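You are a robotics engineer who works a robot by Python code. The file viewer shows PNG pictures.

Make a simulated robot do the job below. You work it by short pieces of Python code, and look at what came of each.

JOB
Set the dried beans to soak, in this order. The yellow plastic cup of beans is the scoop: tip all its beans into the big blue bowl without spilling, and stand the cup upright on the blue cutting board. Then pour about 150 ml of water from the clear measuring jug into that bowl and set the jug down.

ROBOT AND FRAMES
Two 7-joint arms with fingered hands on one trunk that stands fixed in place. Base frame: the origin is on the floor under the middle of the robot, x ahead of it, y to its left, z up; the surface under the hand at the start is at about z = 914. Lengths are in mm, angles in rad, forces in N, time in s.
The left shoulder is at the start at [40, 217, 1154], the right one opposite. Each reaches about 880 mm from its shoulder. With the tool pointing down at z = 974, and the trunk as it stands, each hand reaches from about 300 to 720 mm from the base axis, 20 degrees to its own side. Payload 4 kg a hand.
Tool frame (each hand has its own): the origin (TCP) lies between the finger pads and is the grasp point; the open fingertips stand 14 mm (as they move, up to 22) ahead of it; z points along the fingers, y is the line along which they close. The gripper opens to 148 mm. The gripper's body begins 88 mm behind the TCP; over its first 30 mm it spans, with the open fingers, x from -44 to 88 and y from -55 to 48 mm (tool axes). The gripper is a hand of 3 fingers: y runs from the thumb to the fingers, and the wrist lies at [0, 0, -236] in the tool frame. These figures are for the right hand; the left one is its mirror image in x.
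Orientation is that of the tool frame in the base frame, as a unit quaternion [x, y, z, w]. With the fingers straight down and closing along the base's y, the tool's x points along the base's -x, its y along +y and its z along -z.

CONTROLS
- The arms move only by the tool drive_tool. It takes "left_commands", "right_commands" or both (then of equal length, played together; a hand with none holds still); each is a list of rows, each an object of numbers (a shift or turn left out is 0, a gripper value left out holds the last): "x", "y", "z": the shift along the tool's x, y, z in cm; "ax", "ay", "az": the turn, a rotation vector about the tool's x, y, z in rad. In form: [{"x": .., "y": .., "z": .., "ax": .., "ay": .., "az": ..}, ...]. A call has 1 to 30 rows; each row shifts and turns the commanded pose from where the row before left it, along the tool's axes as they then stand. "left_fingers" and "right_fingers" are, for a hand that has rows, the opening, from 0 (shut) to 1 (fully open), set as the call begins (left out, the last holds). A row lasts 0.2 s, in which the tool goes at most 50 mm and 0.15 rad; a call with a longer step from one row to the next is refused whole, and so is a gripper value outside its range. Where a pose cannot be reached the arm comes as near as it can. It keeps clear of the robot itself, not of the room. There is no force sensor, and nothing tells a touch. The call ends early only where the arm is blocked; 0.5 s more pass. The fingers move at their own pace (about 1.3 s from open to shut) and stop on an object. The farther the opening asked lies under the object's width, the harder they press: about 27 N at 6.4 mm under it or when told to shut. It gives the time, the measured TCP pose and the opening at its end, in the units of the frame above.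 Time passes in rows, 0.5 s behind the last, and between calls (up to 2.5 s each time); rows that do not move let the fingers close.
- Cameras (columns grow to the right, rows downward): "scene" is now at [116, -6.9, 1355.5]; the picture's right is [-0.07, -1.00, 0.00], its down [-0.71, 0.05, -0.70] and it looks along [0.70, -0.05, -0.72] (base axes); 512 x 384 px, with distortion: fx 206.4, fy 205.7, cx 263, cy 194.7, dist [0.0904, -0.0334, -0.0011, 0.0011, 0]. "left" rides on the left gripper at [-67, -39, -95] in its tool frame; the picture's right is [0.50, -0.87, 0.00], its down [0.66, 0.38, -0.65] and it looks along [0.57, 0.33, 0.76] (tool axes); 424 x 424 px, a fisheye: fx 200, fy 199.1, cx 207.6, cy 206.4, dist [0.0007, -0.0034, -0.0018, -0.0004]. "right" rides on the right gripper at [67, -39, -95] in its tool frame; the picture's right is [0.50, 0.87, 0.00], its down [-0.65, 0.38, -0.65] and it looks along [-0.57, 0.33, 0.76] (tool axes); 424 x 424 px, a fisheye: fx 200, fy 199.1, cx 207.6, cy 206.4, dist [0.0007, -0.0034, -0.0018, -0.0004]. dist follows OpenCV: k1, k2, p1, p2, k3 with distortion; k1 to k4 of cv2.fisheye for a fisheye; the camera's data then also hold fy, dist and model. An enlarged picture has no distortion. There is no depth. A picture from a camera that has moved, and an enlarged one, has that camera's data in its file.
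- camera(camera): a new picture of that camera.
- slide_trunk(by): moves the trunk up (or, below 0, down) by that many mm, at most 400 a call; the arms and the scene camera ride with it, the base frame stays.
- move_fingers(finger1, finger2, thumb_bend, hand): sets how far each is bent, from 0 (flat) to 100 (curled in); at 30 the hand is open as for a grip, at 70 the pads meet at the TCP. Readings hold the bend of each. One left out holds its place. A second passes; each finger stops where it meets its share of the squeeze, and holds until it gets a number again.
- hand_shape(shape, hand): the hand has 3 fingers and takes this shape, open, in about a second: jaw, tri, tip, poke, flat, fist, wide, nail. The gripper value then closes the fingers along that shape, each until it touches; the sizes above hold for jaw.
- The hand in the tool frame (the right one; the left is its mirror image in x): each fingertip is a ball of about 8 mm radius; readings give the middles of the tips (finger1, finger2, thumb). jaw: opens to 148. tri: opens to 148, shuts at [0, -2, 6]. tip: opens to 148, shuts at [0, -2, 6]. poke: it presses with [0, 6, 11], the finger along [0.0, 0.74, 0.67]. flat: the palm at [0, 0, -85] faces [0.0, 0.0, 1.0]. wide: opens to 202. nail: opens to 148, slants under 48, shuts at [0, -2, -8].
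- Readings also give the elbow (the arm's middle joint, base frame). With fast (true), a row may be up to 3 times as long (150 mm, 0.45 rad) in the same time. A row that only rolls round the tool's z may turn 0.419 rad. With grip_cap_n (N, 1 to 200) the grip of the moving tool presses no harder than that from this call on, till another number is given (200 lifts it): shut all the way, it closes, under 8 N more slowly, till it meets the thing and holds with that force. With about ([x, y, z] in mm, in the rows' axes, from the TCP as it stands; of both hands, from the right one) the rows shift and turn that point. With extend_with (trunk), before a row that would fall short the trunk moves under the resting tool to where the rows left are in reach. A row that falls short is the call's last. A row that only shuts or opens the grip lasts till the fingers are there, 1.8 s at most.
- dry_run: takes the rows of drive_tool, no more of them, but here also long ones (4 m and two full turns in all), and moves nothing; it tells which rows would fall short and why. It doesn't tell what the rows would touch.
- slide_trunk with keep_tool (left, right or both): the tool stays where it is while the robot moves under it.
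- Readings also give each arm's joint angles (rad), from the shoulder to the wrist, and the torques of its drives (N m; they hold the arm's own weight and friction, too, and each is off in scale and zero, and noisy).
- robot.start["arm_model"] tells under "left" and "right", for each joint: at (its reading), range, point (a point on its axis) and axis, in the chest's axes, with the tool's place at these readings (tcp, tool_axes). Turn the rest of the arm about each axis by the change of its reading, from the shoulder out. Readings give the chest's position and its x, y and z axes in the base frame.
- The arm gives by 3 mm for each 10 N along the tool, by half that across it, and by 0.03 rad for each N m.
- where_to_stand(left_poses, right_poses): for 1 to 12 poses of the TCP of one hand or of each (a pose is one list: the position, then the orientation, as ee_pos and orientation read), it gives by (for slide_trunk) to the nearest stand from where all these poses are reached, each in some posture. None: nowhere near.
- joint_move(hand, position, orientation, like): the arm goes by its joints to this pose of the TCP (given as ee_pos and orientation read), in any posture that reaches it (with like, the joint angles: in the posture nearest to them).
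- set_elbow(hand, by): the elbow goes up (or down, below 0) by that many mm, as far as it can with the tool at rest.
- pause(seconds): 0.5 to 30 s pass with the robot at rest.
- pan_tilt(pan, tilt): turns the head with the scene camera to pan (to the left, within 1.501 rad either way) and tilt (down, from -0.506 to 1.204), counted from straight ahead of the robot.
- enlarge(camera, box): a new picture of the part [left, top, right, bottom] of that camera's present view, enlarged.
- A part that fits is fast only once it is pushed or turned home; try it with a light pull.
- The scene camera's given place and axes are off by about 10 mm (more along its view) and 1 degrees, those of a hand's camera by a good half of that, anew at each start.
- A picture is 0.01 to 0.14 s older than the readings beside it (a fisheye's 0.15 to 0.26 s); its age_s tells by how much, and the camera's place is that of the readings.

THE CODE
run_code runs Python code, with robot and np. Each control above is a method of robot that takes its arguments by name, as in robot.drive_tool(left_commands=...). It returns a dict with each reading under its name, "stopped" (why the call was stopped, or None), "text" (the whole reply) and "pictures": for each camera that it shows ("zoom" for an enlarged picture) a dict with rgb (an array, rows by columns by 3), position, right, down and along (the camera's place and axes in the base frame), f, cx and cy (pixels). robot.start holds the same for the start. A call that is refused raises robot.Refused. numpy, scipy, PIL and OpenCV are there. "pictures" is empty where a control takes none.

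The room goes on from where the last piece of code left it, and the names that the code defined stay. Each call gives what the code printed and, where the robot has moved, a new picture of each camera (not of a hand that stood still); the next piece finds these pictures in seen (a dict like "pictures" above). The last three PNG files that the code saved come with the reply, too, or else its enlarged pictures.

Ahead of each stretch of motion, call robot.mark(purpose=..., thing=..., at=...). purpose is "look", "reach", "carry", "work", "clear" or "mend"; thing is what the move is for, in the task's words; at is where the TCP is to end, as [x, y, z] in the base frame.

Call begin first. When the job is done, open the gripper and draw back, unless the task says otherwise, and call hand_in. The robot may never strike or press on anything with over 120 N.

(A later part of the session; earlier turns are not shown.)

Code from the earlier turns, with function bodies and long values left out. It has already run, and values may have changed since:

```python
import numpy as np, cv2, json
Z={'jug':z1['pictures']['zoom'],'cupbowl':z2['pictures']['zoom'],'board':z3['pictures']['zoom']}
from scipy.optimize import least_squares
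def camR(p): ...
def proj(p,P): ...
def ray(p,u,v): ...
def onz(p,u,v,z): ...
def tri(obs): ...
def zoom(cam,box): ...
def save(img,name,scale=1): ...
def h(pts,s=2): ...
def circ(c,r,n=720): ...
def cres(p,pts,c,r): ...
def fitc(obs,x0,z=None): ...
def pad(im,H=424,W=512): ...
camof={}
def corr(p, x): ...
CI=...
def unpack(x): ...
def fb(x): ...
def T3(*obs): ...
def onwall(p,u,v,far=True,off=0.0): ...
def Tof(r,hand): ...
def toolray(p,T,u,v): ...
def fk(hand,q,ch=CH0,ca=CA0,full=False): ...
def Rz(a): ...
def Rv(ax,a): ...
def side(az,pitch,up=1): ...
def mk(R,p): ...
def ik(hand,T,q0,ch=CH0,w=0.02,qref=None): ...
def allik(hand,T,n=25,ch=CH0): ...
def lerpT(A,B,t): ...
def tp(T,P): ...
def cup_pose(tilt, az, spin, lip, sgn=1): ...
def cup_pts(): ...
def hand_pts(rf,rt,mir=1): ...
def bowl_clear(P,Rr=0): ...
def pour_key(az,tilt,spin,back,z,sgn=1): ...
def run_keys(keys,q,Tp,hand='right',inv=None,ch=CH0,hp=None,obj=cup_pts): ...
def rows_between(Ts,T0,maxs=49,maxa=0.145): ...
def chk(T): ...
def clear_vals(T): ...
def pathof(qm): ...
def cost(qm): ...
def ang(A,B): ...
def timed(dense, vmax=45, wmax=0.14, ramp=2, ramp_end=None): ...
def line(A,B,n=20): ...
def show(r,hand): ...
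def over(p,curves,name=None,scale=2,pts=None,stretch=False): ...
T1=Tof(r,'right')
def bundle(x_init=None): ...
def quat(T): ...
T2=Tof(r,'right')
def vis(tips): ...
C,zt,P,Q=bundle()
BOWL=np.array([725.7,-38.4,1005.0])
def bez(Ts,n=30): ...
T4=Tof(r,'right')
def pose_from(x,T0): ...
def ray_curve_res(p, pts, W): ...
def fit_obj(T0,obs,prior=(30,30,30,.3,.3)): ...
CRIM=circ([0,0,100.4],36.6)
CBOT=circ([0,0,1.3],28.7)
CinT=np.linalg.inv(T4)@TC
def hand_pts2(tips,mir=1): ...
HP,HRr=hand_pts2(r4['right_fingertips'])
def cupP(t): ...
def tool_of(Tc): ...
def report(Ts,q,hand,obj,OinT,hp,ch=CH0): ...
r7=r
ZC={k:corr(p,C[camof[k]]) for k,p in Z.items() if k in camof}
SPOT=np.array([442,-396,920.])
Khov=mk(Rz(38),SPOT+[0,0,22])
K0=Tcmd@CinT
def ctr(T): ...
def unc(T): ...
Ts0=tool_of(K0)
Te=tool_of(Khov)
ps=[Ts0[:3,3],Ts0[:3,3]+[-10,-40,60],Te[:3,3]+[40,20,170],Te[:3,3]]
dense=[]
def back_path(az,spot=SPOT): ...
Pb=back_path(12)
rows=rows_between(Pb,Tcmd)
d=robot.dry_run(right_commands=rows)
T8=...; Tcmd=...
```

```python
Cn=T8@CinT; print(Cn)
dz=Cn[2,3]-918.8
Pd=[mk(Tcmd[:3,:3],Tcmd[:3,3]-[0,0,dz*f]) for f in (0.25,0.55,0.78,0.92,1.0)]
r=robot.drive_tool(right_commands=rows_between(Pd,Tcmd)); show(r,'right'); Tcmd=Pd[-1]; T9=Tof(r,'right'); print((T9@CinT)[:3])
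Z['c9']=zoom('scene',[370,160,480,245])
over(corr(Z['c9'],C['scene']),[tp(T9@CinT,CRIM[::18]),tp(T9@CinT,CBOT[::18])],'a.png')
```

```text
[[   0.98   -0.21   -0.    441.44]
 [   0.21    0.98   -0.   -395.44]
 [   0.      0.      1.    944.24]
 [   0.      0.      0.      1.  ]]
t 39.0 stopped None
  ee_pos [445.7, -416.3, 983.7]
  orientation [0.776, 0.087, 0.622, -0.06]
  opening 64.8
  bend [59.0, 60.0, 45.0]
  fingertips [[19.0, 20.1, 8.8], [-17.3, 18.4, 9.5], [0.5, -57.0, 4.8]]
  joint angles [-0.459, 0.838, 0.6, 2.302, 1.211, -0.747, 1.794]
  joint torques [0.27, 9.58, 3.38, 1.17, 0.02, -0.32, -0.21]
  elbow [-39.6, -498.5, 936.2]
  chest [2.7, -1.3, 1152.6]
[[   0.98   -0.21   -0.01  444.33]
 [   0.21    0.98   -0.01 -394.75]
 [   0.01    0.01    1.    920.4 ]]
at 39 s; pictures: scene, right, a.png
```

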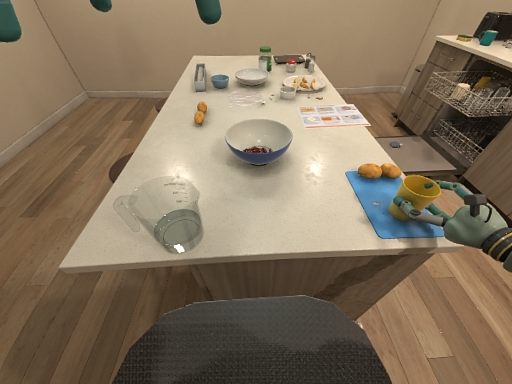

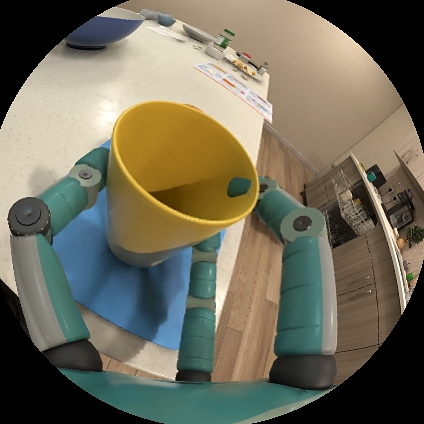

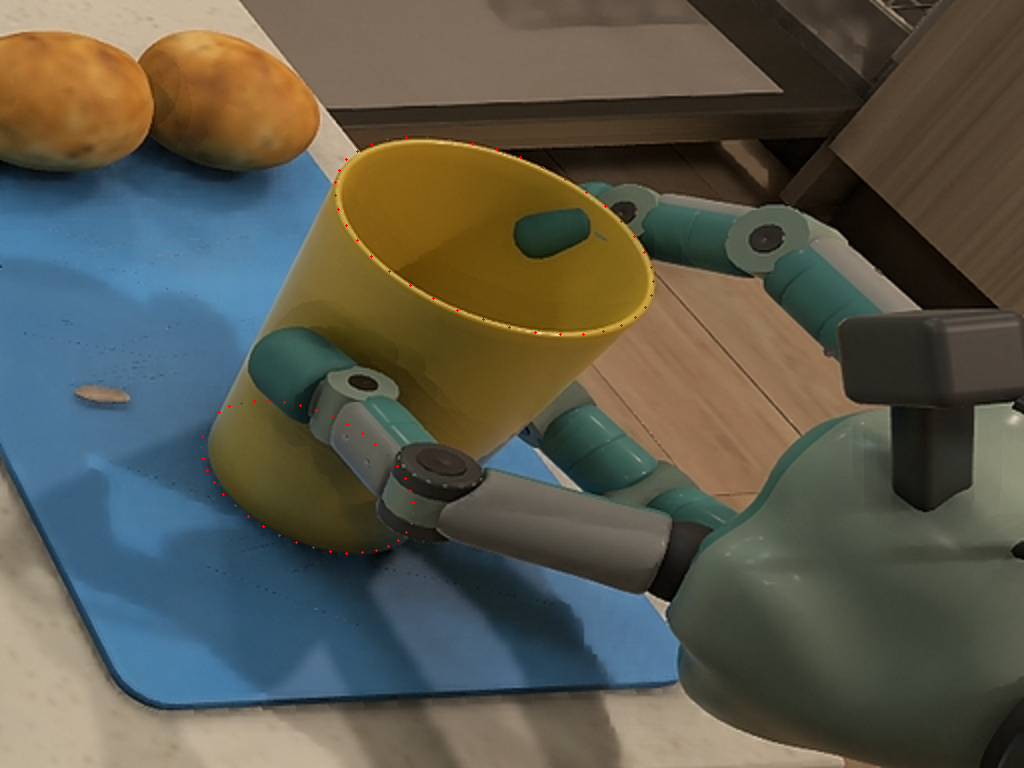

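```python
robot.mark(purpose='clear',thing='yellow plastic cup',at=[430,-430,1170])
r=robot.move_fingers(finger1=48,finger2=50,thumb_bend=30,hand='right'); show(r,'right'); r10=r; T10=Tof(r,'right')
CUP2=(T9@CinT)[:3,3]
HPo2,HRo2=hand_pts2(r['right_fingertips'])
Te=mk(side(14,36),[432,-428,1170])
ps=[Tcmd[:3,3],Tcmd[:3,3]+Tcmd[:3,:3]@np.array([0,2,-55])+[0,0,20],Te[:3,3]+[-25,-6,-90],Te[:3,3]]
dense=[]
for t in np.linspace(0,1,50):
    p=(1-t)**3*ps[0]+3*t*(1-t)**2*ps[1]+3*t*t*(1-t)*ps[2]+t**3*ps[3]
    dense.append(mk(lerpT(Tcmd,Te,max(0,(t-0.15)/0.85))[:3,:3],p))
Pw=timed(dense,vmax=35,wmax=.1,ramp=2,ramp_end=2); q=np.array(r['right_joint angles'])
for T in Pw:
    W=tp(T,HPo2); rr=np.linalg.norm(W[:,:2]-CUP2[:2],axis=1); zz=W[:,2]-920
    dc=np.hypot(np.maximum(rr-(28.7+7.9*np.clip(zz,0,100)/100),0),np.maximum(zz-100.4,0))-HRo2
    q,e,a=ik('right',T,q); print(T[:3,3].round(),q,'err %.0f cup %.0f low %.0f'%(e,dc.min(),(W[:,2]-HRo2).min()))
print(robot.dry_run(right_commands=rows_between(Pw,Tcmd))['text'])
```

```text
t 40.4 stopped None
  ee_pos [444.6, -417.7, 979.9]
  orientation [0.778, 0.088, 0.62, -0.058]
  opening 97.1
  bend [48.0, 50.0, 33.0]
  fingertips [[41.2, 25.2, 5.8], [-38.0, 22.6, 6.0], [0.0, -79.7, 6.6]]
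  joint angles [-0.461, 0.836, 0.599, 2.302, 1.211, -0.747, 1.789]
  joint torques [2.26, 11.17, 5.42, 2.9, 0.07, 0.85, 0.07]
  elbow [-39.7, -497.6, 937.4]
  chest [4.0, -2.7, 1152.9]
[ 435. -419.  987.] [-0.5   0.84  0.65  2.32  1.24 -0.75  1.79] err 0 cup 0 low 934
[ 420. -424. 1004.] [-0.57  0.87  0.75  2.36  1.31 -0.8   1.83] err 0 cup 14 low 951
[ 410. -428. 1036.] [-0.65  0.99  0.93  2.39  1.45 -0.95  1.98] err 0 cup 19 low 986
[ 410. -430. 1070.] [-0.7   1.12  1.09  2.38  1.61 -1.09  2.1 ] err 0 cup 27 low 1022
[ 415. -431. 1104.] [-0.71  1.24  1.2   2.33  1.76 -1.24  2.2 ] err 0 cup 48 low 1057
[ 423. -430. 1137.] [-0.7   1.37  1.29  2.26  1.91 -1.37  2.27] err 0 cup 76 low 1091
[ 429. -429. 1159.] [-0.68  1.45  1.32  2.2   1.99 -1.45  2.32] err 0 cup 97 low 1113
[ 432. -428. 1170.] [-0.68  1.49  1.34  2.16  2.04 -1.49  2.33] err 0 cup 108 low 1125
every row is in reach
right fingertips at the last pose, as now bent (base frame): [[466.0, -447.0, 1200.0], [420.0, -456.0, 1135.0], [418.0, -352.0, 1165.0]]
at 40 s; pictures: scene, right
```

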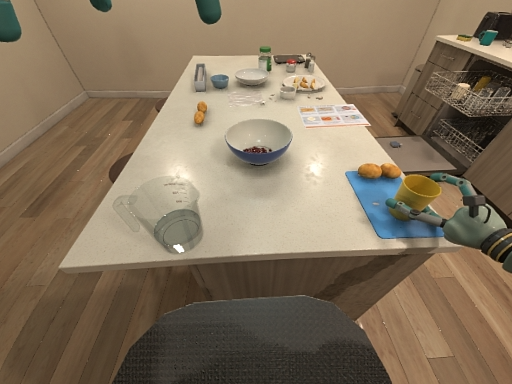

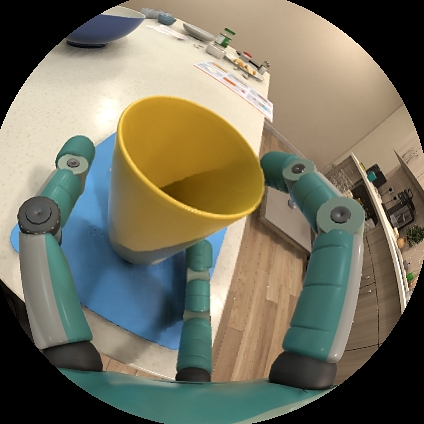

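```python
Z['c10']=zoom('scene',[370,160,480,245]); pr10=robot.camera(camera='right')['pictures']['right']
Cs=mk(np.eye(3),[CUP2[0],CUP2[1],919.5])
over(corr(Z['c10'],C['scene']),[tp(Cs,CRIM[::18]),tp(Cs,CBOT[::18])],'a.png',pts=tp(T10,np.array(r10['right_fingertips'])))
over(corr(pr10,C['right']),[tp(Cs,CRIM[::18]),tp(Cs,CBOT[::18])],'b.png')
print(tp(T10,np.array(r10['right_fingertips']))-Cs[:3,3])
```

```text
[[ 19.97 -43.76  99.7 ]
 [  2.49 -46.32  22.46]
 [-10.07  56.3   57.41]]
at 40 s; pictures: a.png, b.png
```

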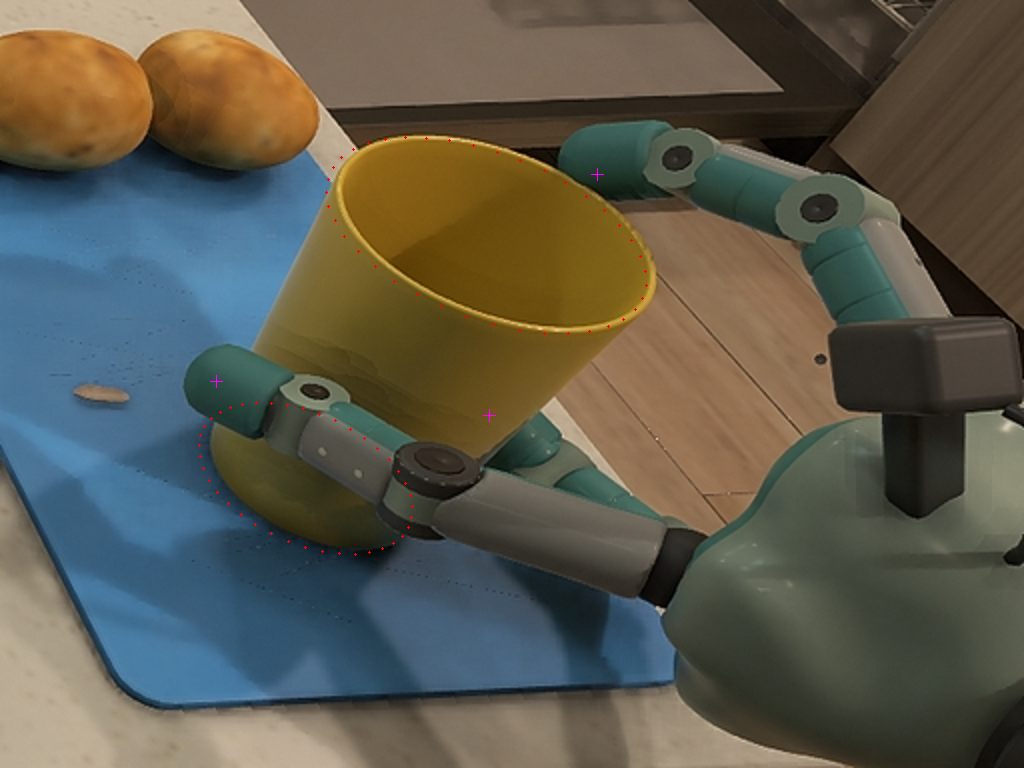

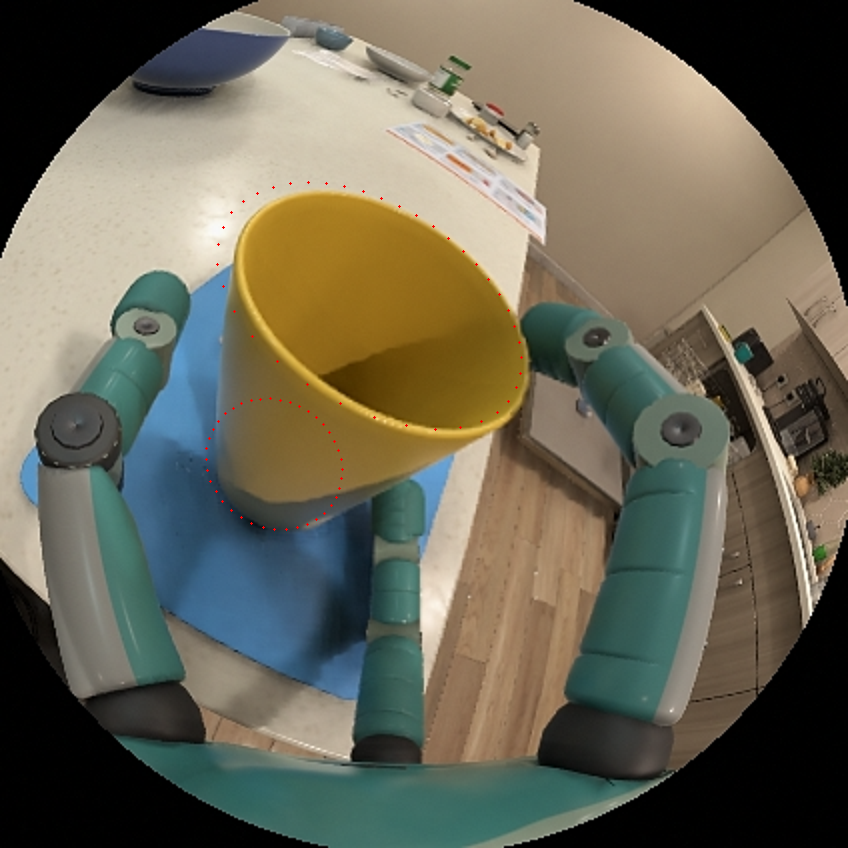

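```python
Ry=Tcmd[:3,1]
dense2=[mk(T[:3,:3],T[:3,3]+Ry*6*min(1,i/3)) for i,T in enumerate(dense)]
Pw=[mk(Tcmd[:3,:3],Tcmd[:3,3]+Ry*5+[0,0,4]-Tcmd[:3,2]*1)]+timed(dense2[1:],vmax=35,wmax=.1,ramp=2,ramp_end=2)
r=robot.drive_tool(right_commands=rows_between(Pw,Tcmd)); show(r,'right'); TcmdR=Pw[-1]; r11=r; T11=Tof(r,'right')
pr11=robot.camera(camera='right')['pictures']['right']
uv=proj(corr(pr11,C['right']),[CUP2[0],CUP2[1],990])[0]; print(uv)
z=zoom('right',[uv[0]-40,uv[1]-40,uv[0]+40,uv[1]+40]); im=(z['rgb']/255.)**0.7*255; save(im,'a.png',2)
```

```text
t 42.6 stopped None
  ee_pos [434.7, -437.6, 1168.2]
  orientation [0.883, 0.106, 0.453, -0.058]
  opening 102.2
  bend [48.0, 50.0, 31.0]
  fingertips [[41.2, 25.2, 5.8], [-39.1, 21.5, 6.7], [-0.1, -85.1, 5.1]]
  joint angles [-0.74, 1.477, 1.403, 2.14, 2.042, -1.48, 2.299]
  joint torques [5.49, 11.06, 5.86, -2.11, -0.04, 0.51, 0.06]
  elbow [40.7, -585.2, 1147.5]
  chest [4.5, -2.7, 1152.9]
[131.64 203.12]
at 43 s; pictures: scene, right, a.png
```

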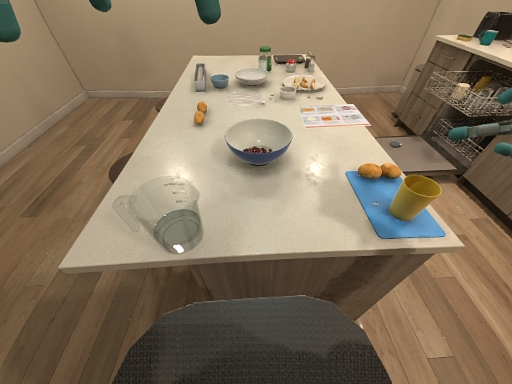

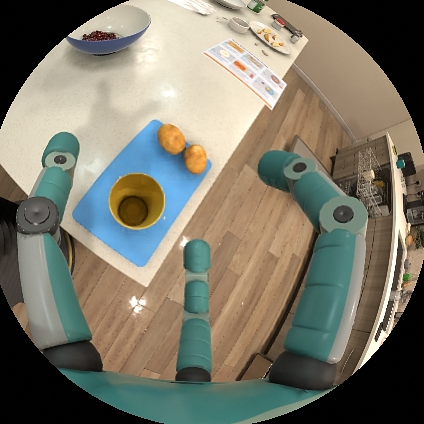

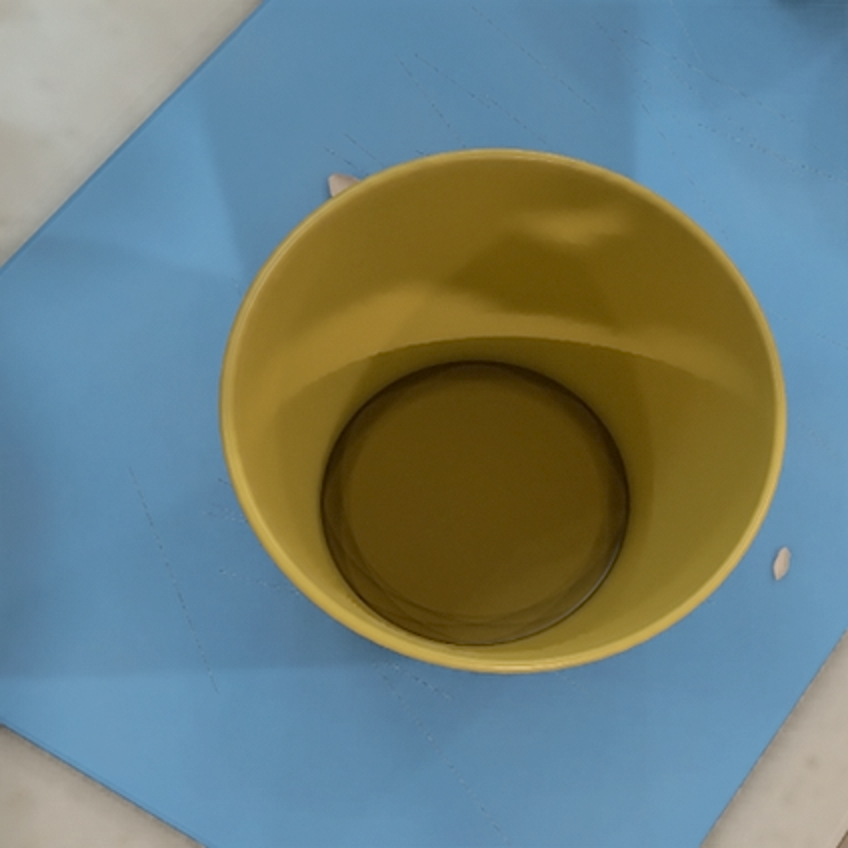

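```python
ZC={k:corr(p,C[camof[k]]) for k,p in Z.items() if k in camof}
JC=Q['water'][:2].copy(); ZW=Q['water'][2]; RW=Q['water'][3]; ZRIM=Q['jrim'][2]; RRIM=Q['jrim'][3]
print(JC,ZW,RW,ZRIM,RRIM)
print('handle bottom',T3(('sjug',315,500),('rjug2',520,500),('ljug2',305,578),('p_jug',592,470),('v_jug',637,620)))
print('handle knee',T3(('sjug',163,268),('rjug2',652,695),('ljug2',226,668)))
print('handle root',T3(('sjug',298,258),('rjug2',578,655),('p_jug',567,190)))
print('spout',onz(ZC['ljug2'],*h([778,315]),ZRIM),onz(ZC['ljug2'],*h([778,315]),ZRIM-4),onz(ZC['sjug'],*h([837,210]),ZRIM),onz(ZC['sjug'],*h([837,210]),ZRIM-4))
def onwall(p,u,v,far=True,off=0.0):
    d=ray(p,u,v); o=p['position']; ts=np.linspace(150,700,55001); X=o+ts[:,None]*d
    rr=np.linalg.norm(X[:,:2]-JC,axis=1)-(RW+1.7+off+(X[:,2]-ZW)*(RRIM-0.5-RW-1.7)/(ZRIM-ZW))
    i=np.where(np.diff(np.sign(rr))!=0)[0]; X=X[i[-1] if far else i[0]]; dd=X[:2]-JC
    return X.round(1), round(float(np.degrees(np.arctan2(dd[1],dd[0]))),1)
MK={}
for nm,uv in {'1000a':(641,123),'1000b':(704,132),'875':(698,166),'750a':(667,197),'750b':(726,207),'625':(721,240),'500a':(692,271),'500b':(748,281),'375':(744,313)}.items():
    MK[nm]=onwall(ZC['sjug'],*h(uv)); print(nm,MK[nm])
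print('water (scene only)',fitc([(ZC['sjug'],CI['water'][0][1])],[405,162,958,50.5],z=ZW))
ring=[(ZC['sjug'],h([(533,580),(590,472),(715,427),(790,449),(824,500)])),(ZC['ljug2'],h([(443,370),(565,229),(716,405),(595,545),(480,262),(660,272),(680,505),(490,492)])),(ZC['rjug2'],h([(142,375),(230,427),(350,393),(419,275)]))]
print('ring',fitc(ring,[405,162,918,41]))
print('base',fitc([(ZC['sjug'],h([(545,688),(600,717),(660,723),(760,692),(830,635),(870,550)])),(ZC['rjug2'],h([(90,320),(130,222),(220,152),(310,131),(390,150)])),(ZC['p_jug'],h([(500,640),(560,679),(640,703),(700,703)]))],[405,162,917,50]))
za=zoom('scene',[108,185,160,240]); Z['shandle']=za
im=za['rgb'].astype(float); lo,hi=np.percentile(im,[2,99.5]); save(np.clip((im-lo)/(hi-lo)*255,0,255),'a.png',2)
za=zoom('scene',[150,195,212,258]); Z['swater']=za
im=za['rgb'].astype(float); save((im/255)**0.7*255,'b.png',2)
```

```text
[405.49 162.59] 958.6100124827627 50.53191188108161 1059.8849486729455 59.342837668016095
handle bottom (array([409.8, 256.6, 954.2]), array([2.1, 1.5, 1.6, 0.4, 2.2]), 'r', 94.1, 'az', 87.4)
handle knee (array([ 410.7,  253.3, 1043.9]), array([0.8, 1. , 0.6]), 'r', 90.9, 'az', 86.7)
handle root (array([ 408.1,  219.1, 1049.7]), array([1.3, 2.1, 1.1]), 'r', 56.6, 'az', 87.3)
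spout [ 404.4    91.65 1059.88] [ 404.06   91.96 1055.88] [ 405.21   92.8  1059.88] [ 409.18   94.21 1055.88]
1000a (array([ 462.5,  156.6, 1037.3]), -6.0)
1000b (array([ 458. ,  139.4, 1037.5]), -23.9)
875 (array([ 459.1,  144.6, 1024.3]), -18.6)
750a (array([ 460.8,  156.6, 1011.5]), -6.1)
750b (array([ 456.4,  140.1, 1011.2]), -23.9)
625 (array([457.4, 145.1, 997.4]), -18.6)
500a (array([459.1, 157. , 983.6]), -6.0)
500b (array([454.7, 140.7, 983.2]), -24.0)
375 (array([455.5, 145.5, 968.8]), -18.8)
water (scene only) (array([405.8, 163.4, 958. ,  50.3]), 0.31)
ring (array([406.4, 163.1, 929.1,  39.9]), 0.73)
base (array([406.6, 163.6, 915.5,  50.1]), 0.87)
at 43 s; pictures: a.png, b.png
```

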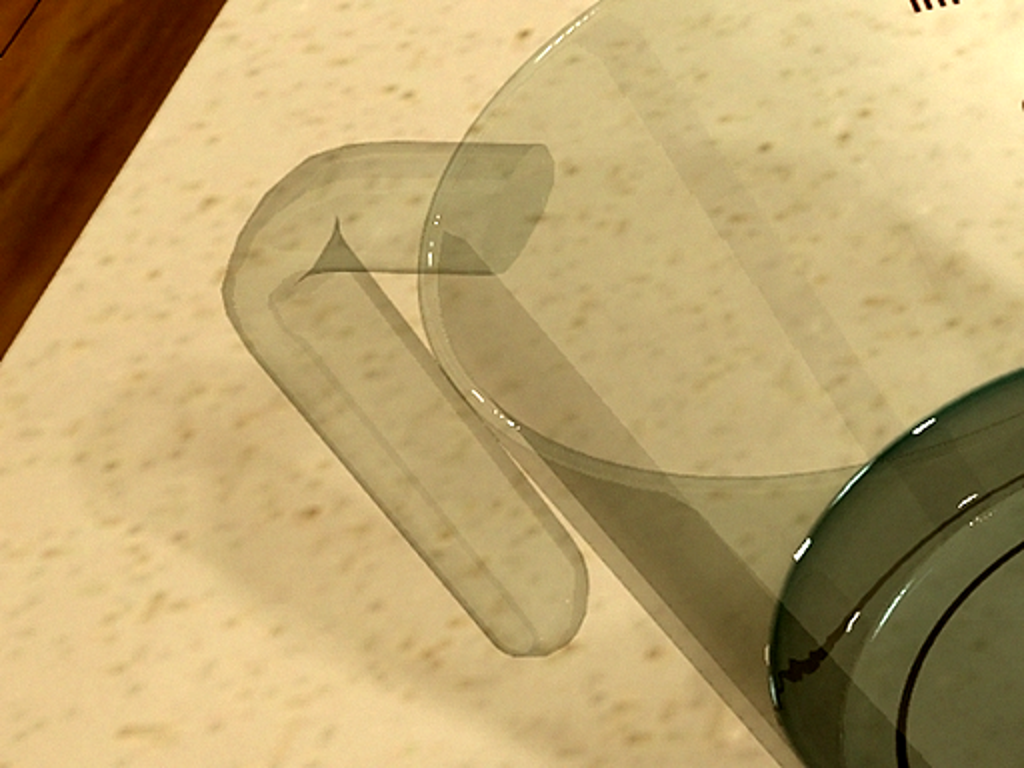

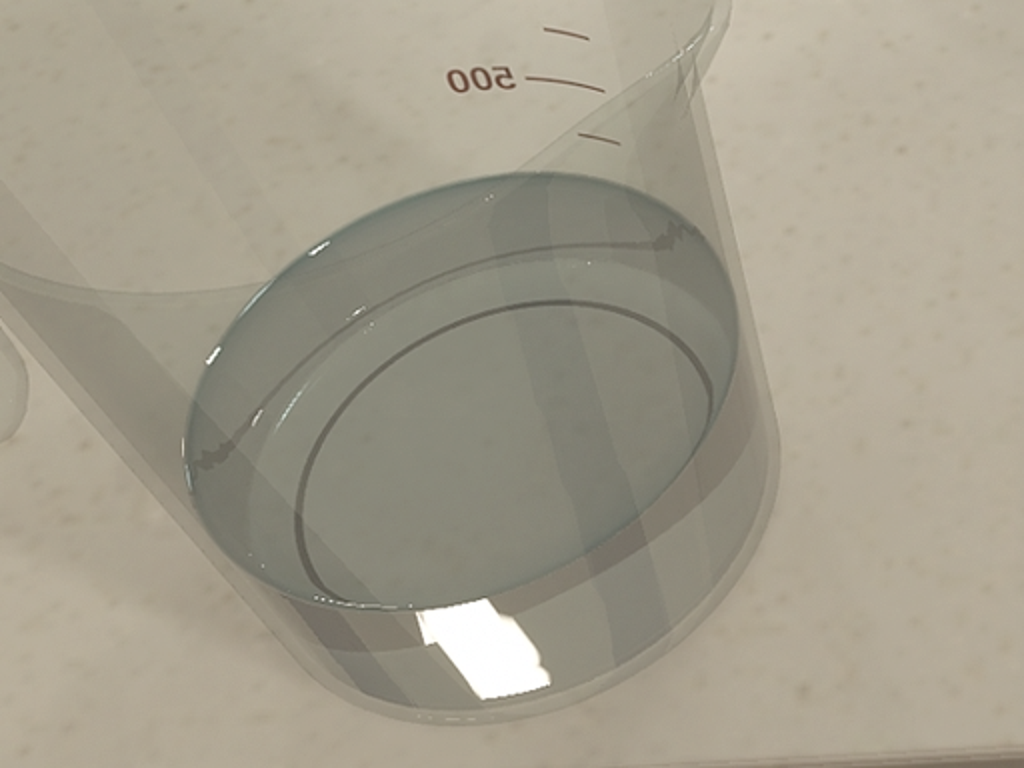

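```python
ZT=914.1; JH=ZRIM-ZT; Z0=5.6
def rin(z): return 50.5+0.073*(z-44.3)
g=np.mgrid[-60:60:1.0,-60:60:1.0,Z0:JH:1.0].reshape(3,-1).T+0.5
rr=np.hypot(g[:,0],g[:,1]); cr=np.where(g[:,2]<Z0+5,5-np.sqrt(np.maximum(25-(Z0+5-g[:,2])**2,0)),0)
G=g[rr<rin(g[:,2])-cr]
def vol(n,d): return float(np.clip(d-G@n+0.5,0,1).sum()/1000)
print([ (z,round(vol(np.array([0,0,1.]),z-ZT))) for z in (958.3,968.8,983.4,1011.3,1037.4)])
for th in range(56,84,2):
    n=np.array([-np.sin(np.radians(th)),0,np.cos(np.radians(th))])
    print(th,[round(vol(n,n@np.array(l))) for l in ([69,0,JH],[69,0,JH-3],[63,0,JH],[57.9,0,JH])])
```

```text
[(958.3, 291), (968.8, 376), (983.4, 499), (1011.3, 749), (1037.4, 999)]
56 [333, 313, 399, 458]
58 [290, 271, 354, 413]
60 [248, 232, 311, 370]
62 [209, 195, 270, 327]
64 [173, 161, 231, 287]
66 [140, 129, 194, 248]
68 [109, 100, 160, 212]
70 [81, 74, 128, 177]
72 [57, 52, 99, 145]
74 [36, 32, 72, 115]
76 [20, 17, 49, 87]
78 [8, 6, 29, 62]
80 [1, 1, 13, 40]
82 [0, 0, 3, 21]
at 43 s; pictures: none, as the robot has not moved
```

```python
JAZ=-92.8
TJ0=mk(Rz(JAZ),[JC[0],JC[1],ZT])
def jug_pts():
    L=[circ([0,0,z],50+9.5*z/JH,36) for z in np.linspace(0,JH,12)]
    L.append(np.array([[71,0,JH],[65,0,JH-15],[60,0,JH-30]])); return np.vstack(L)
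LIP=np.array([70.,0,JH])
def jug_pose(tilt,az,back,z):
    R=Rz(az)@Rv([0,1,0],tilt); d=Rz(az)[:,0]; lip=np.r_[BOWL[:2]-back*d[:2],z]
    return mk(R,lip-R@LIP)
HPL,HRL=hand_pts2([[-30,20,7],[30,20,7],[0,-20,6]],-1)
for pitch in (0,):
    TGJ=mk(side(JAZ,pitch,-1),tp(TJ0,[-90,0,84])[0])
    JinT=np.linalg.inv(TGJ)@TJ0
    for qi in ([1.1,1.25,-1.46,1.58,-0.5,1.53,2.35],):
      for az in (-45,-60):
        q,e,a=ik('left',TGJ,qi); print('az',az,'G',q,fk('left',q,full=True)[1][3],TGJ[:3,3])
        Ks=[TJ0,mk(Rz(JAZ),TJ0[:3,3]+[10,0,80]),jug_pose(15,(az+JAZ)/2,170,1150),jug_pose(40,az,50,1100),jug_pose(56,az,30,1062),jug_pose(66,az,28,1046),jug_pose(74,az,28,1036)]
        Ts=[]
        for A,B in zip(Ks[:-1],Ks[1:]): Ts+=[T@np.linalg.inv(JinT) for T in line(A,B,3)[1:]]
        report(Ts,q,'left',jug_pts(),JinT,(HPL,HRL))
```

```text
az -45 G [ 1.1   1.26 -1.46  1.61 -0.49  1.5   2.35] [ 167.66  555.03 1093.46] [409.88 252.49 998.1 ]
[ 415.  252. 1038.] tilt 0 [ 1.17  1.28 -1.43  1.65 -0.49  1.49  2.46] el [ 165.  558. 1107.] err 0 obj 210 hand 285 low 954
[ 420.  252. 1078.] tilt 0 [ 1.25  1.3  -1.4   1.67 -0.49  1.49  2.57] el [ 165.  560. 1118.] err 0 obj 208 hand 285 low 994
[ 510.  268. 1106.] tilt 8 [ 1.42  1.21 -1.41  1.49 -0.58  1.34  2.85] el [ 198.  547. 1135.] err 0 obj 145 hand 252 low 1004
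[ 603.  279. 1132.] tilt 15 [ 1.74  1.06 -1.73  1.28 -0.57  1.2   3.  ] el [ 244.  521. 1185.] err 0 obj 114 hand 240 low 1014
[ 586.  196. 1146.] tilt 28 [ 2.37  0.87 -2.57  1.7   0.11  0.58  3.  ] el [ 233.  484. 1316.] err 6 obj 67 hand 193 low 1007
[ 576.  112. 1156.] tilt 40 [ 2.31  0.75 -2.13  1.88  2.02 -0.65  2.02] el [ 262.  446. 1335.] err 0 obj 33 hand 159 low 1001
[ 590.   97. 1159.] tilt 48 [ 2.29  0.63 -2.09  1.71  2.24 -0.85  1.96] el [ 285.  409. 1348.] err 0 obj 26 hand 152 low 999
[ 605.   82. 1160.] tilt 56 [ 2.27  0.49 -2.07  1.51  2.43 -1.06  1.93] el [ 308.  366. 1357.] err 0 obj 20 hand 145 low 997
[ 613.   75. 1164.] tilt 61 [ 2.25  0.41 -2.07  1.37  2.54 -1.21  1.91] el [ 319.  337. 1361.] err 0 obj 20 hand 146 low 1001
[ 620.   67. 1167.] tilt 66 [ 2.23  0.32 -2.07  1.21  2.65 -1.37  1.91] el [ 331.  305. 1361.] err 0 obj 21 hand 147 low 1005
[ 626.   61. 1170.] tilt 70 [ 2.21  0.23 -2.07  1.06  2.74 -1.51  1.91] el [ 341.  275. 1358.] err 0 obj 22 hand 148 low 1010
[ 633.   55. 1173.] tilt 74 [ 2.18  0.14 -2.08  0.88  2.83 -1.68  1.91] el [ 350.  241. 1351.] err 0 obj 24 hand 150 low 1015
az -60 G [ 1.1   1.26 -1.46  1.61 -0.49  1.5   2.35] [ 167.66  555.03 1093.46] [409.88 252.49 998.1 ]
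[ 415.  252. 1038.] tilt 0 [ 1.17  1.28 -1.43  1.65 -0.49  1.49  2.46] el [ 165.  558. 1107.] err 0 obj 210 hand 285 low 954
[ 420.  252. 1078.] tilt 0 [ 1.25  1.3  -1.4   1.67 -0.49  1.49  2.57] el [ 165.  560. 1118.] err 0 obj 208 hand 285 low 994
[ 532.  274. 1106.] tilt 8 [ 1.45  1.11 -1.44  1.3  -0.65  1.54  2.75] el [ 232.  529. 1135.] err 0 obj 138 hand 245 low 1004
[ 646.  293. 1132.] tilt 15 [ 1.63  0.79 -1.55  0.68 -0.84  1.76  2.7 ] el [ 320.  454. 1172.] err 0 obj 114 hand 240 low 1014
[ 630.  220. 1146.] tilt 28 [ 2.16  0.78 -2.37  1.25 -0.26  1.1   3.  ] el [ 281.  459. 1289.] err 0 obj 69 hand 195 low 1007
[ 620.  145. 1156.] tilt 40 [ 2.31  0.61 -2.57  1.41  0.01  0.85  3.  ] el [ 288.  411. 1344.] err 10 obj 33 hand 159 low 1001
[ 630.  127. 1159.] tilt 48 [ 2.24  0.44 -2.57  1.08 -0.22  1.25  3.  ] el [ 323.  355. 1343.] err 17 obj 26 hand 152 low 999
[ 640.  109. 1160.] tilt 56 [ 1.94  0.02 -2.57  0.03 -0.85  2.2   2.98] el [ 392.  206. 1261.] err 32 obj 20 hand 145 low 997
[ 646.  100. 1164.] tilt 61 [ 1.95 -0.02 -2.57  0.03 -0.92  2.21  3.  ] el [ 390.  192. 1267.] err 23 obj 20 hand 146 low 1001
[ 651.   91. 1167.] tilt 66 [ 1.96 -0.06 -2.57  0.03 -0.99  2.23  3.  ] el [ 388.  179. 1270.] err 13 obj 21 hand 147 low 1005
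[ 656.   83. 1170.] tilt 70 [ 1.97 -0.09 -2.57  0.03 -1.05  2.25  3.  ] el [ 385.  168. 1273.] err 6 obj 22 hand 148 low 1010
[ 660.   75. 1173.] tilt 74 [ 1.98 -0.11 -2.57  0.03 -1.1   2.26  3.  ] el [ 383.  158. 1275.] err 7 obj 24 hand 150 low 1015
at 43 s; pictures: none, as the robot has not moved
```

```python
from scipy.spatial import ConvexHull
Rc=np.array([[0.50,0.87,0.0],[-0.65,0.38,-0.65],[-0.57,0.33,0.76]]).T; U,_,Vt=np.linalg.svd(Rc); Rc=U@Vt
sil=[('v_hand',T1,[(842,655),(905,605),(1022,680),(1020,712),(962,752),(845,688)]),('p_hand',T2,[(633,328),(680,280),(768,272),(800,335),(755,380),(665,390)]),
     ('g_hand',T4,[(627,292),(668,250),(742,233),(779,300),(735,340),(663,353)]),('c8',T8,[(840,293),(935,281),(1023,280),(1023,362),(940,371),(847,367)])]
def boxc(x):
    c=x[:3]; hs=x[3:6]; return np.array([c+Rc@(hs*np.array([i,j,k])) for i in(-1,1) for j in(-1,1) for k in(-1,1)])
def fs(x):
    out=[]
    for k,T,pts in sil:
        uv=proj(corr(Z[k],C['scene']),tp(T,boxc(x))); pts=h(pts)
        for a in np.linspace(0,2*np.pi,16,endpoint=False):
            d=np.array([np.cos(a),np.sin(a)]); out.append((uv@d).max()-(pts@d).max())
    return out
rs=least_squares(fs,[75,-43,-105,12,12,12]); print(rs.x,np.std(rs.fun)); CB=boxc(rs.x); print(CB)
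CBL=CB*[-1,1,1]
for pitch in (8,12,15):
    TGJ=mk(side(JAZ,pitch,1),tp(TJ0,[-90,0,86])[0]); print(pitch,'camera low',tp(TGJ,CBL*[-1,1,1])[:,2].min()-ZT, tp(TGJ,CBL)[:,2].min()-ZT)
```

```text
[  76.99  -44.69 -114.78    7.98    6.96   12.01] 4.469394447367934
[[  84.36  -58.16 -119.32]
 [  70.75  -50.31 -101.15]
 [  75.25  -52.88 -128.43]
 [  61.64  -45.03 -110.26]
 [  92.35  -44.35 -119.3 ]
 [  78.74  -36.5  -101.14]
 [  83.24  -39.07 -128.41]
 [  69.63  -31.21 -110.24]]
8 camera low 162.3810654554385 11.154571134893558
12 camera low 169.21320850092513 20.474486821909068
15 camera low 174.07301535501608 27.676464436057586
at 43 s; pictures: none, as the robot has not moved
```

```python
TGJ=mk(side(JAZ,12,1),tp(TJ0,[-90,0,86])[0]); JinT=np.linalg.inv(TGJ)@TJ0
TPJ=mk(TGJ[:3,:3],TGJ[:3,3]-TGJ[:3,2]*70+[0,0,10])
rl=r11; TLn=Tof(rl,'left'); q=np.array(rl['left_joint angles']); print(TLn[:3,3],q)
for t in np.linspace(0,1,9)[1:]:
    T=lerpT(TLn,TPJ,t); q,e,a=ik('left',T,q); print(T[:3,3].round(),T[:3,2].round(2),q,'err %.0f'%e,fk('left',q,full=True)[1][3].round())
qg,e,a=ik('left',TGJ,q); print('G',qg,fk('left',qg,full=True)[1][3])
for az in (-40,-48,-55):
    print('az',az)
    Ks=[TJ0,mk(Rz(JAZ),TJ0[:3,3]+[10,0,80]),jug_pose(15,(az+JAZ)/2,170,1150),jug_pose(40,az,50,1100),jug_pose(56,az,30,1062),jug_pose(66,az,28,1046),jug_pose(74,az,28,1036)]
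    Ts=[]
    for A,B in zip(Ks[:-1],Ks[1:]): Ts+=[T@np.linalg.inv(JinT) for T in line(A,B,3)[1:]]
    report(Ts,qg,'left',jug_pts(),JinT,(HPL,HRL))
```

```text
[ 367.8  103.4 1335.1] [ 2.6   0.36 -1.78  1.35 -1.64  2.5  -1.49]
[ 373.  131. 1296.] [-0.12 -0.13 -0.98] [ 2.46  0.51 -1.71  1.46 -1.54  2.4  -1.22] err 0 [ 256.  368. 1410.]
[ 379.  158. 1257.] [-0.22 -0.28 -0.93] [ 2.33  0.67 -1.67  1.55 -1.43  2.28 -1.  ] err 0 [ 267.  419. 1361.]
[ 385.  185. 1219.] [-0.28 -0.44 -0.85] [ 2.2   0.82 -1.66  1.61 -1.32  2.15 -0.84] err 0 [ 262.  463. 1312.]
[ 391.  212. 1180.] [-0.31 -0.59 -0.75] [ 2.08  0.97 -1.67  1.64 -1.22  2.02 -0.74] err 0 [ 245.  500. 1265.]
[ 396.  239. 1141.] [-0.3  -0.72 -0.62] [ 1.96  1.1  -1.69  1.65 -1.11  1.91 -0.68] err 0 [ 221.  528. 1224.]
[ 402.  267. 1102.] [-0.25 -0.84 -0.49] [ 1.83  1.21 -1.73  1.63 -0.99  1.81 -0.67] err 0 [ 194.  547. 1190.]
[ 408.  294. 1063.] [-0.16 -0.92 -0.34] [ 1.7   1.29 -1.78  1.57 -0.84  1.74 -0.69] err 0 [ 171.  559. 1165.]
[ 413.  321. 1025.] [-0.05 -0.98 -0.21] [ 1.56  1.34 -1.83  1.5  -0.67  1.69 -0.75] err 0 [ 155.  565. 1146.]
G [ 1.51  1.3  -1.84  1.69 -0.55  1.38 -0.65] [ 167.96  559.94 1138.33]
az -40
[ 415.  252. 1040.] tilt 0 [ 1.59  1.31 -1.81  1.71 -0.57  1.4  -0.55] el [ 165.  561. 1149.] err 0 obj 210 hand 286 low 954
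[ 420.  252. 1080.] tilt 0 [ 1.67  1.31 -1.78  1.71 -0.58  1.43 -0.45] el [ 165.  561. 1160.] err 0 obj 208 hand 291 low 994
[ 503.  265. 1108.] tilt 8 [ 1.8   1.22 -1.79  1.57 -0.66  1.28 -0.15] el [ 192.  549. 1183.] err 0 obj 147 hand 261 low 1004
[ 590.  273. 1134.] tilt 15 [ 1.93  1.07 -1.85  1.4  -0.79  1.15  0.14] el [ 233.  522. 1217.] err 0 obj 114 hand 247 low 1014
[ 573.  185. 1148.] tilt 28 [ 2.25  0.93 -2.09  1.75 -1.11  0.82  1.01] el [ 239.  493. 1292.] err 0 obj 66 hand 198 low 1007
[ 564.   97. 1157.] tilt 40 [ 2.45  0.56 -2.26  1.8  -1.28  0.8   1.66] el [ 263.  390. 1389.] err 0 obj 33 hand 165 low 1001
[ 580.   84. 1160.] tilt 48 [ 2.4   0.44 -2.22  1.59 -1.19  1.03  1.47] el [ 287.  349. 1392.] err 0 obj 26 hand 158 low 999
[ 596.   70. 1161.] tilt 56 [ 2.34  0.3  -2.22  1.34 -1.15  1.26  1.27] el [ 310.  300. 1390.] err 0 obj 20 hand 150 low 997
[ 604.   63. 1165.] tilt 61 [ 2.31  0.2  -2.24  1.16 -1.13  1.44  1.14] el [ 322.  267. 1385.] err 0 obj 20 hand 150 low 1001
[ 613.   57. 1168.] tilt 66 [ 2.27  0.1  -2.28  0.95 -1.14  1.63  0.98] el [ 335.  229. 1374.] err 0 obj 21 hand 150 low 1005
[ 620.   51. 1171.] tilt 70 [ 2.21 -0.01 -2.33  0.72 -1.17  1.84  0.81] el [ 346.  191. 1357.] err 0 obj 22 hand 152 low 1010
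[ 626.   45. 1173.] tilt 74 [ 2.08 -0.18 -2.47  0.27 -1.28  2.22  0.45] el [ 364.  133. 1308.] err 0 obj 24 hand 153 low 1015
az -48
[ 415.  252. 1040.] tilt 0 [ 1.59  1.31 -1.81  1.71 -0.57  1.4  -0.55] el [ 165.  561. 1149.] err 0 obj 210 hand 286 low 954
[ 420.  252. 1080.] tilt 0 [ 1.67  1.31 -1.78  1.71 -0.58  1.43 -0.45] el [ 165.  561. 1160.] err 0 obj 208 hand 291 low 994
[ 514.  269. 1108.] tilt 8 [ 1.8   1.17 -1.79  1.48 -0.67  1.37 -0.22] el [ 208.  541. 1185.] err 0 obj 144 hand 258 low 1004
[ 612.  282. 1134.] tilt 15 [ 1.89  0.97 -1.85  1.17 -0.77  1.35 -0.06] el [ 264.  501. 1219.] err 0 obj 114 hand 247 low 1014
[ 595.  200. 1148.] tilt 28 [ 2.15  0.9  -2.02  1.55 -0.99  0.98  0.67] el [ 257.  485. 1280.] err 0 obj 68 hand 200 low 1007
[ 585.  118. 1157.] tilt 40 [ 2.36  0.61 -2.21  1.65 -1.15  0.9   1.27] el [ 275.  406. 1364.] err 0 obj 33 hand 165 low 1001
[ 599.  103. 1160.] tilt 48 [ 2.34  0.47 -2.2   1.46 -1.11  1.11  1.14] el [ 297.  359. 1375.] err 0 obj 26 hand 158 low 999
[ 613.   87. 1161.] tilt 56 [ 2.3   0.31 -2.23  1.23 -1.1   1.33  0.99] el [ 319.  305. 1376.] err 0 obj 20 hand 150 low 997
[ 620.   79. 1165.] tilt 61 [ 2.27  0.21 -2.25  1.05 -1.11  1.51  0.87] el [ 331.  268. 1373.] err 0 obj 20 hand 150 low 1001
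[ 627.   71. 1168.] tilt 66 [ 2.23  0.09 -2.3   0.83 -1.13  1.71  0.72] el [ 344.  227. 1362.] err 0 obj 21 hand 150 low 1005
[ 633.   65. 1171.] tilt 70 [ 2.16 -0.03 -2.37  0.57 -1.18  1.93  0.53] el [ 356.  184. 1340.] err 0 obj 22 hand 152 low 1010
[ 639.   58. 1173.] tilt 74 [ 2.05 -0.17 -2.4   0.2  -1.38  2.26  0.24] el [ 369.  135. 1298.] err 4 obj 24 hand 153 low 1015
az -55
[ 415.  252. 1040.] tilt 0 [ 1.59  1.31 -1.81  1.71 -0.57  1.4  -0.55] el [ 165.  561. 1149.] err 0 obj 210 hand 286 low 954
[ 420.  252. 1080.] tilt 0 [ 1.67  1.31 -1.78  1.71 -0.58  1.43 -0.45] el [ 165.  561. 1160.] err 0 obj 208 hand 291 low 994
[ 524.  272. 1108.] tilt 8 [ 1.79  1.13 -1.8   1.39 -0.68  1.45 -0.29] el [ 223.  533. 1187.] err 0 obj 141 hand 255 low 1004
[ 631.  288. 1134.] tilt 15 [ 1.85  0.86 -1.85  0.92 -0.78  1.56 -0.25] el [ 295.  473. 1219.] err 0 obj 114 hand 247 low 1014
[ 616.  212. 1148.] tilt 28 [ 2.08  0.84 -1.97  1.35 -0.93  1.15  0.41] el [ 278.  471. 1271.] err 0 obj 69 hand 201 low 1007
[ 605.  134. 1157.] tilt 40 [ 2.27  0.63 -2.14  1.49 -1.08  1.04  0.94] el [ 290.  410. 1341.] err 0 obj 33 hand 165 low 1001
[ 617.  117. 1160.] tilt 48 [ 2.26  0.47 -2.16  1.31 -1.08  1.22  0.86] el [ 311.  360. 1356.] err 0 obj 26 hand 158 low 999
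[ 629.  100. 1161.] tilt 56 [ 2.24  0.31 -2.21  1.09 -1.1   1.44  0.74] el [ 332.  303. 1361.] err 0 obj 20 hand 150 low 997
[ 635.   91. 1165.] tilt 61 [ 2.22  0.19 -2.25  0.91 -1.12  1.61  0.63] el [ 343.  263. 1357.] err 0 obj 20 hand 150 low 1001
[ 641.   83. 1168.] tilt 66 [ 2.17  0.06 -2.31  0.67 -1.16  1.82  0.46] el [ 356.  217. 1344.] err 0 obj 21 hand 150 low 1005
[ 646.   75. 1171.] tilt 70 [ 2.06 -0.11 -2.43  0.24 -1.26  2.17  0.15] el [ 372.  157. 1302.] err 1 obj 22 hand 152 low 1010
[ 651.   68. 1173.] tilt 74 [ 2.04 -0.15 -2.43  0.19 -1.33  2.22  0.12] el [ 372.  142. 1296.] err 9 obj 24 hand 153 low 1015
at 43 s; pictures: none, as the robot has not moved
```

```python
def hand_pts3(tips,mir):
    Pp,Rr=hand_pts2(tips,mir); Pp=Pp[:-2]; Rr=Rr[:-2]
    cb=np.vstack([CB,[[76,-44,-88],[60,-35,-140]]])*[mir,1,1]
    return np.vstack([Pp,cb]),np.r_[Rr,np.full(len(cb),2)]
def tips_r(rf,rt): return [[-rf*.866,rf*.5,7],[rf*.866,rf*.5,7],[0,-rt,6]]
HO=hand_pts3(tips_r(82,82),-1)
def jug_clear(W,Rr,TJ):
    X=tp(np.linalg.inv(TJ),W); rr=np.hypot(X[:,0],X[:,1])
    d1=np.hypot(np.maximum(rr-(50+9.5*np.clip(X[:,2],0,JH)/JH),0),np.maximum(X[:,2]-JH,0))-Rr
    d2=np.linalg.norm(np.maximum(np.abs(X-[-93,0,85])-[8,12,58],0),axis=1)-Rr
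    d3=np.linalg.norm(np.maximum(np.abs(X-[-78,0,136])-[22,12,7],0),axis=1)-Rr
    return d1.min(),min(d2.min(),d3.min())
RJ=side(JAZ,8.5,1)
HC=tp(TJ0,[-92.5,0,86])[0]
TGJ=mk(RJ,HC-RJ@np.array([0,7,5])); TPJ=mk(RJ,TGJ[:3,3]-RJ[:,2]*58+[0,0,8])
ps=[TLn[:3,3],TLn[:3,3]+[15,130,-80],TPJ[:3,3]+[0,45,95],TPJ[:3,3]]
dense=[]
for t in np.linspace(0,1,50):
    p=(1-t)**3*ps[0]+3*t*(1-t)**2*ps[1]+3*t*t*(1-t)*ps[2]+t**3*ps[3]
    dense.append(mk(lerpT(TLn,TPJ,min(1,t/0.92))[:3,:3],p))
Pr=timed(dense,vmax=42,wmax=.14,ramp=1,ramp_end=2); q=np.array(rl['left_joint angles']); print(len(Pr),TGJ[:3,3])
for T in Pr:
    W=tp(T,HO[0]); q,e,a=ik('left',T,q); print(T[:3,3].round(),q,'err %.0f'%e,'jug %.0f handle %.0f'%jug_clear(W,HO[1],TJ0),'low %.0f'%(W[:,2]-HO[1]).min(),fk('left',q,full=True)[1][3].round())
print(robot.dry_run(left_commands=rows_between(Pr+[TGJ],TLn))['text'])
```

```text
17 [ 417.24  259.58 1000.84]
[ 369.  115. 1327.] [ 2.56  0.4  -1.77  1.38 -1.62  2.49 -1.44] err 0 jug 246 handle 256 low 1306 [ 237.  332. 1442.]
[ 373.  139. 1311.] [ 2.51  0.5  -1.75  1.42 -1.58  2.47 -1.35] err 0 jug 221 handle 226 low 1281 [ 245.  364. 1421.]
[ 376.  163. 1294.] [ 2.45  0.59 -1.74  1.45 -1.54  2.44 -1.26] err 0 jug 196 handle 199 low 1255 [ 251.  395. 1396.]
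[ 380.  186. 1276.] [ 2.39  0.69 -1.74  1.48 -1.5   2.41 -1.19] err 0 jug 171 handle 172 low 1229 [ 252.  424. 1370.]
[ 384.  208. 1256.] [ 2.33  0.77 -1.73  1.49 -1.46  2.37 -1.13] err 0 jug 148 handle 145 low 1202 [ 250.  450. 1344.]
[ 388.  229. 1236.] [ 2.27  0.86 -1.74  1.5  -1.41  2.33 -1.08] err 0 jug 130 handle 120 low 1175 [ 246.  473. 1317.]
[ 393.  248. 1216.] [ 2.2   0.94 -1.74  1.5  -1.36  2.29 -1.04] err 0 jug 117 handle 99 low 1148 [ 239.  493. 1292.]
[ 397.  266. 1194.] [ 2.14  1.01 -1.75  1.49 -1.31  2.25 -1.  ] err 0 jug 109 handle 82 low 1122 [ 230.  509. 1268.]
[ 401.  282. 1173.] [ 2.07  1.07 -1.76  1.47 -1.25  2.21 -0.97] err 0 jug 107 handle 72 low 1096 [ 221.  523. 1246.]
[ 405.  296. 1152.] [ 2.    1.13 -1.77  1.46 -1.18  2.16 -0.94] err 0 jug 108 handle 69 low 1071 [ 211.  533. 1225.]
[ 409.  308. 1130.] [ 1.93  1.18 -1.79  1.44 -1.11  2.1  -0.91] err 0 jug 99 handle 71 low 1047 [ 201.  542. 1207.]
[ 412.  316. 1109.] [ 1.86  1.22 -1.81  1.43 -1.01  2.03 -0.89] err 0 jug 95 handle 73 low 1024 [ 192.  549. 1191.]
[ 415.  323. 1088.] [ 1.78  1.25 -1.83  1.42 -0.91  1.96 -0.86] err 0 jug 96 handle 73 low 1003 [ 182.  554. 1177.]
[ 417.  326. 1068.] [ 1.71  1.28 -1.85  1.43 -0.8   1.88 -0.83] err 0 jug 101 handle 69 low 983 [ 173.  558. 1164.]
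[ 419.  325. 1049.] [ 1.64  1.31 -1.87  1.45 -0.67  1.79 -0.81] err 0 jug 96 handle 62 low 965 [ 165.  562. 1153.]
[ 420.  322. 1030.] [ 1.58  1.31 -1.89  1.46 -0.61  1.73 -0.82] err 0 jug 84 handle 52 low 948 [ 164.  562. 1146.]
[ 420.  317. 1017.] [ 1.56  1.3  -1.89  1.46 -0.59  1.71 -0.84] err 0 jug 75 handle 41 low 935 [ 167.  560. 1143.]
every row is in reach
left fingertips at the last pose, as now bent (base frame): [[376.0, 266.0, 930.0], [375.0, 245.0, 1071.0], [498.0, 249.0, 1000.0]]
at 43 s; pictures: scene
```

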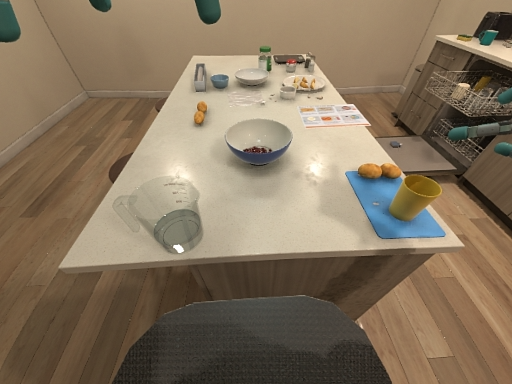

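```python
robot.mark(purpose='reach',thing='clear measuring jug (handle)',at=[float(v) for v in TGJ[:3,3].round()])
r=robot.drive_tool(left_commands=rows_between(Pr,TLn),left_fingers=0.68); show(r,'left'); TcL=Pr[-1]; rA=r; TA=Tof(r,'left'); print(np.linalg.inv(TcL)@TA)
def stretch(im,lo=2,hi=99.5):
    im=im.astype(float); a,b=np.percentile(im,[lo,hi]); return np.clip((im-a)/(b-a)*255,0,255)
Z['A_s']=zoom('scene',[60,170,170,260]); plA=robot.camera(camera='left')['pictures']['left']
over(corr(Z['A_s'],C['scene']),[],'a.png',pts=tp(TA,np.array(r['left_fingertips'])),stretch=True)
JCURV=[circ([JC[0],JC[1],ZRIM],RRIM,60),circ([JC[0],JC[1],ZW],RW,60),circ([JC[0],JC[1],915.5],50,60)]
over(corr(plA,C['left']),JCURV,'b.png',pts=tp(TJ0,[[-94,0,32],[-92.5,0,86],[-91,0,130]]))
```

```text
t 47.1 stopped None
  ee_pos [420.3, 318.2, 1016.8]
  orientation [-0.52, 0.549, -0.449, -0.476]
  opening 98.3
  bend [43.0, 43.0, 44.0]
  fingertips [[-49.6, 28.1, 5.9], [50.5, 29.1, 6.1], [0.6, -58.0, 6.3]]
  joint angles [1.487, 1.304, -1.801, 1.456, -0.621, 1.721, -0.824]
  joint torques [11.35, 0.36, 5.98, -1.14, 0.9, 0.3, -0.09]
  elbow [163.7, 563.0, 1134.1]
  chest [3.5, 1.1, 1153.4]
[[ 1.    0.    0.   -0.8 ]
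 [-0.    1.    0.01 -0.2 ]
 [-0.   -0.01  1.   -1.23]
 [ 0.    0.    0.    1.  ]]
at 47 s; pictures: scene, left, a.png, b.png
```

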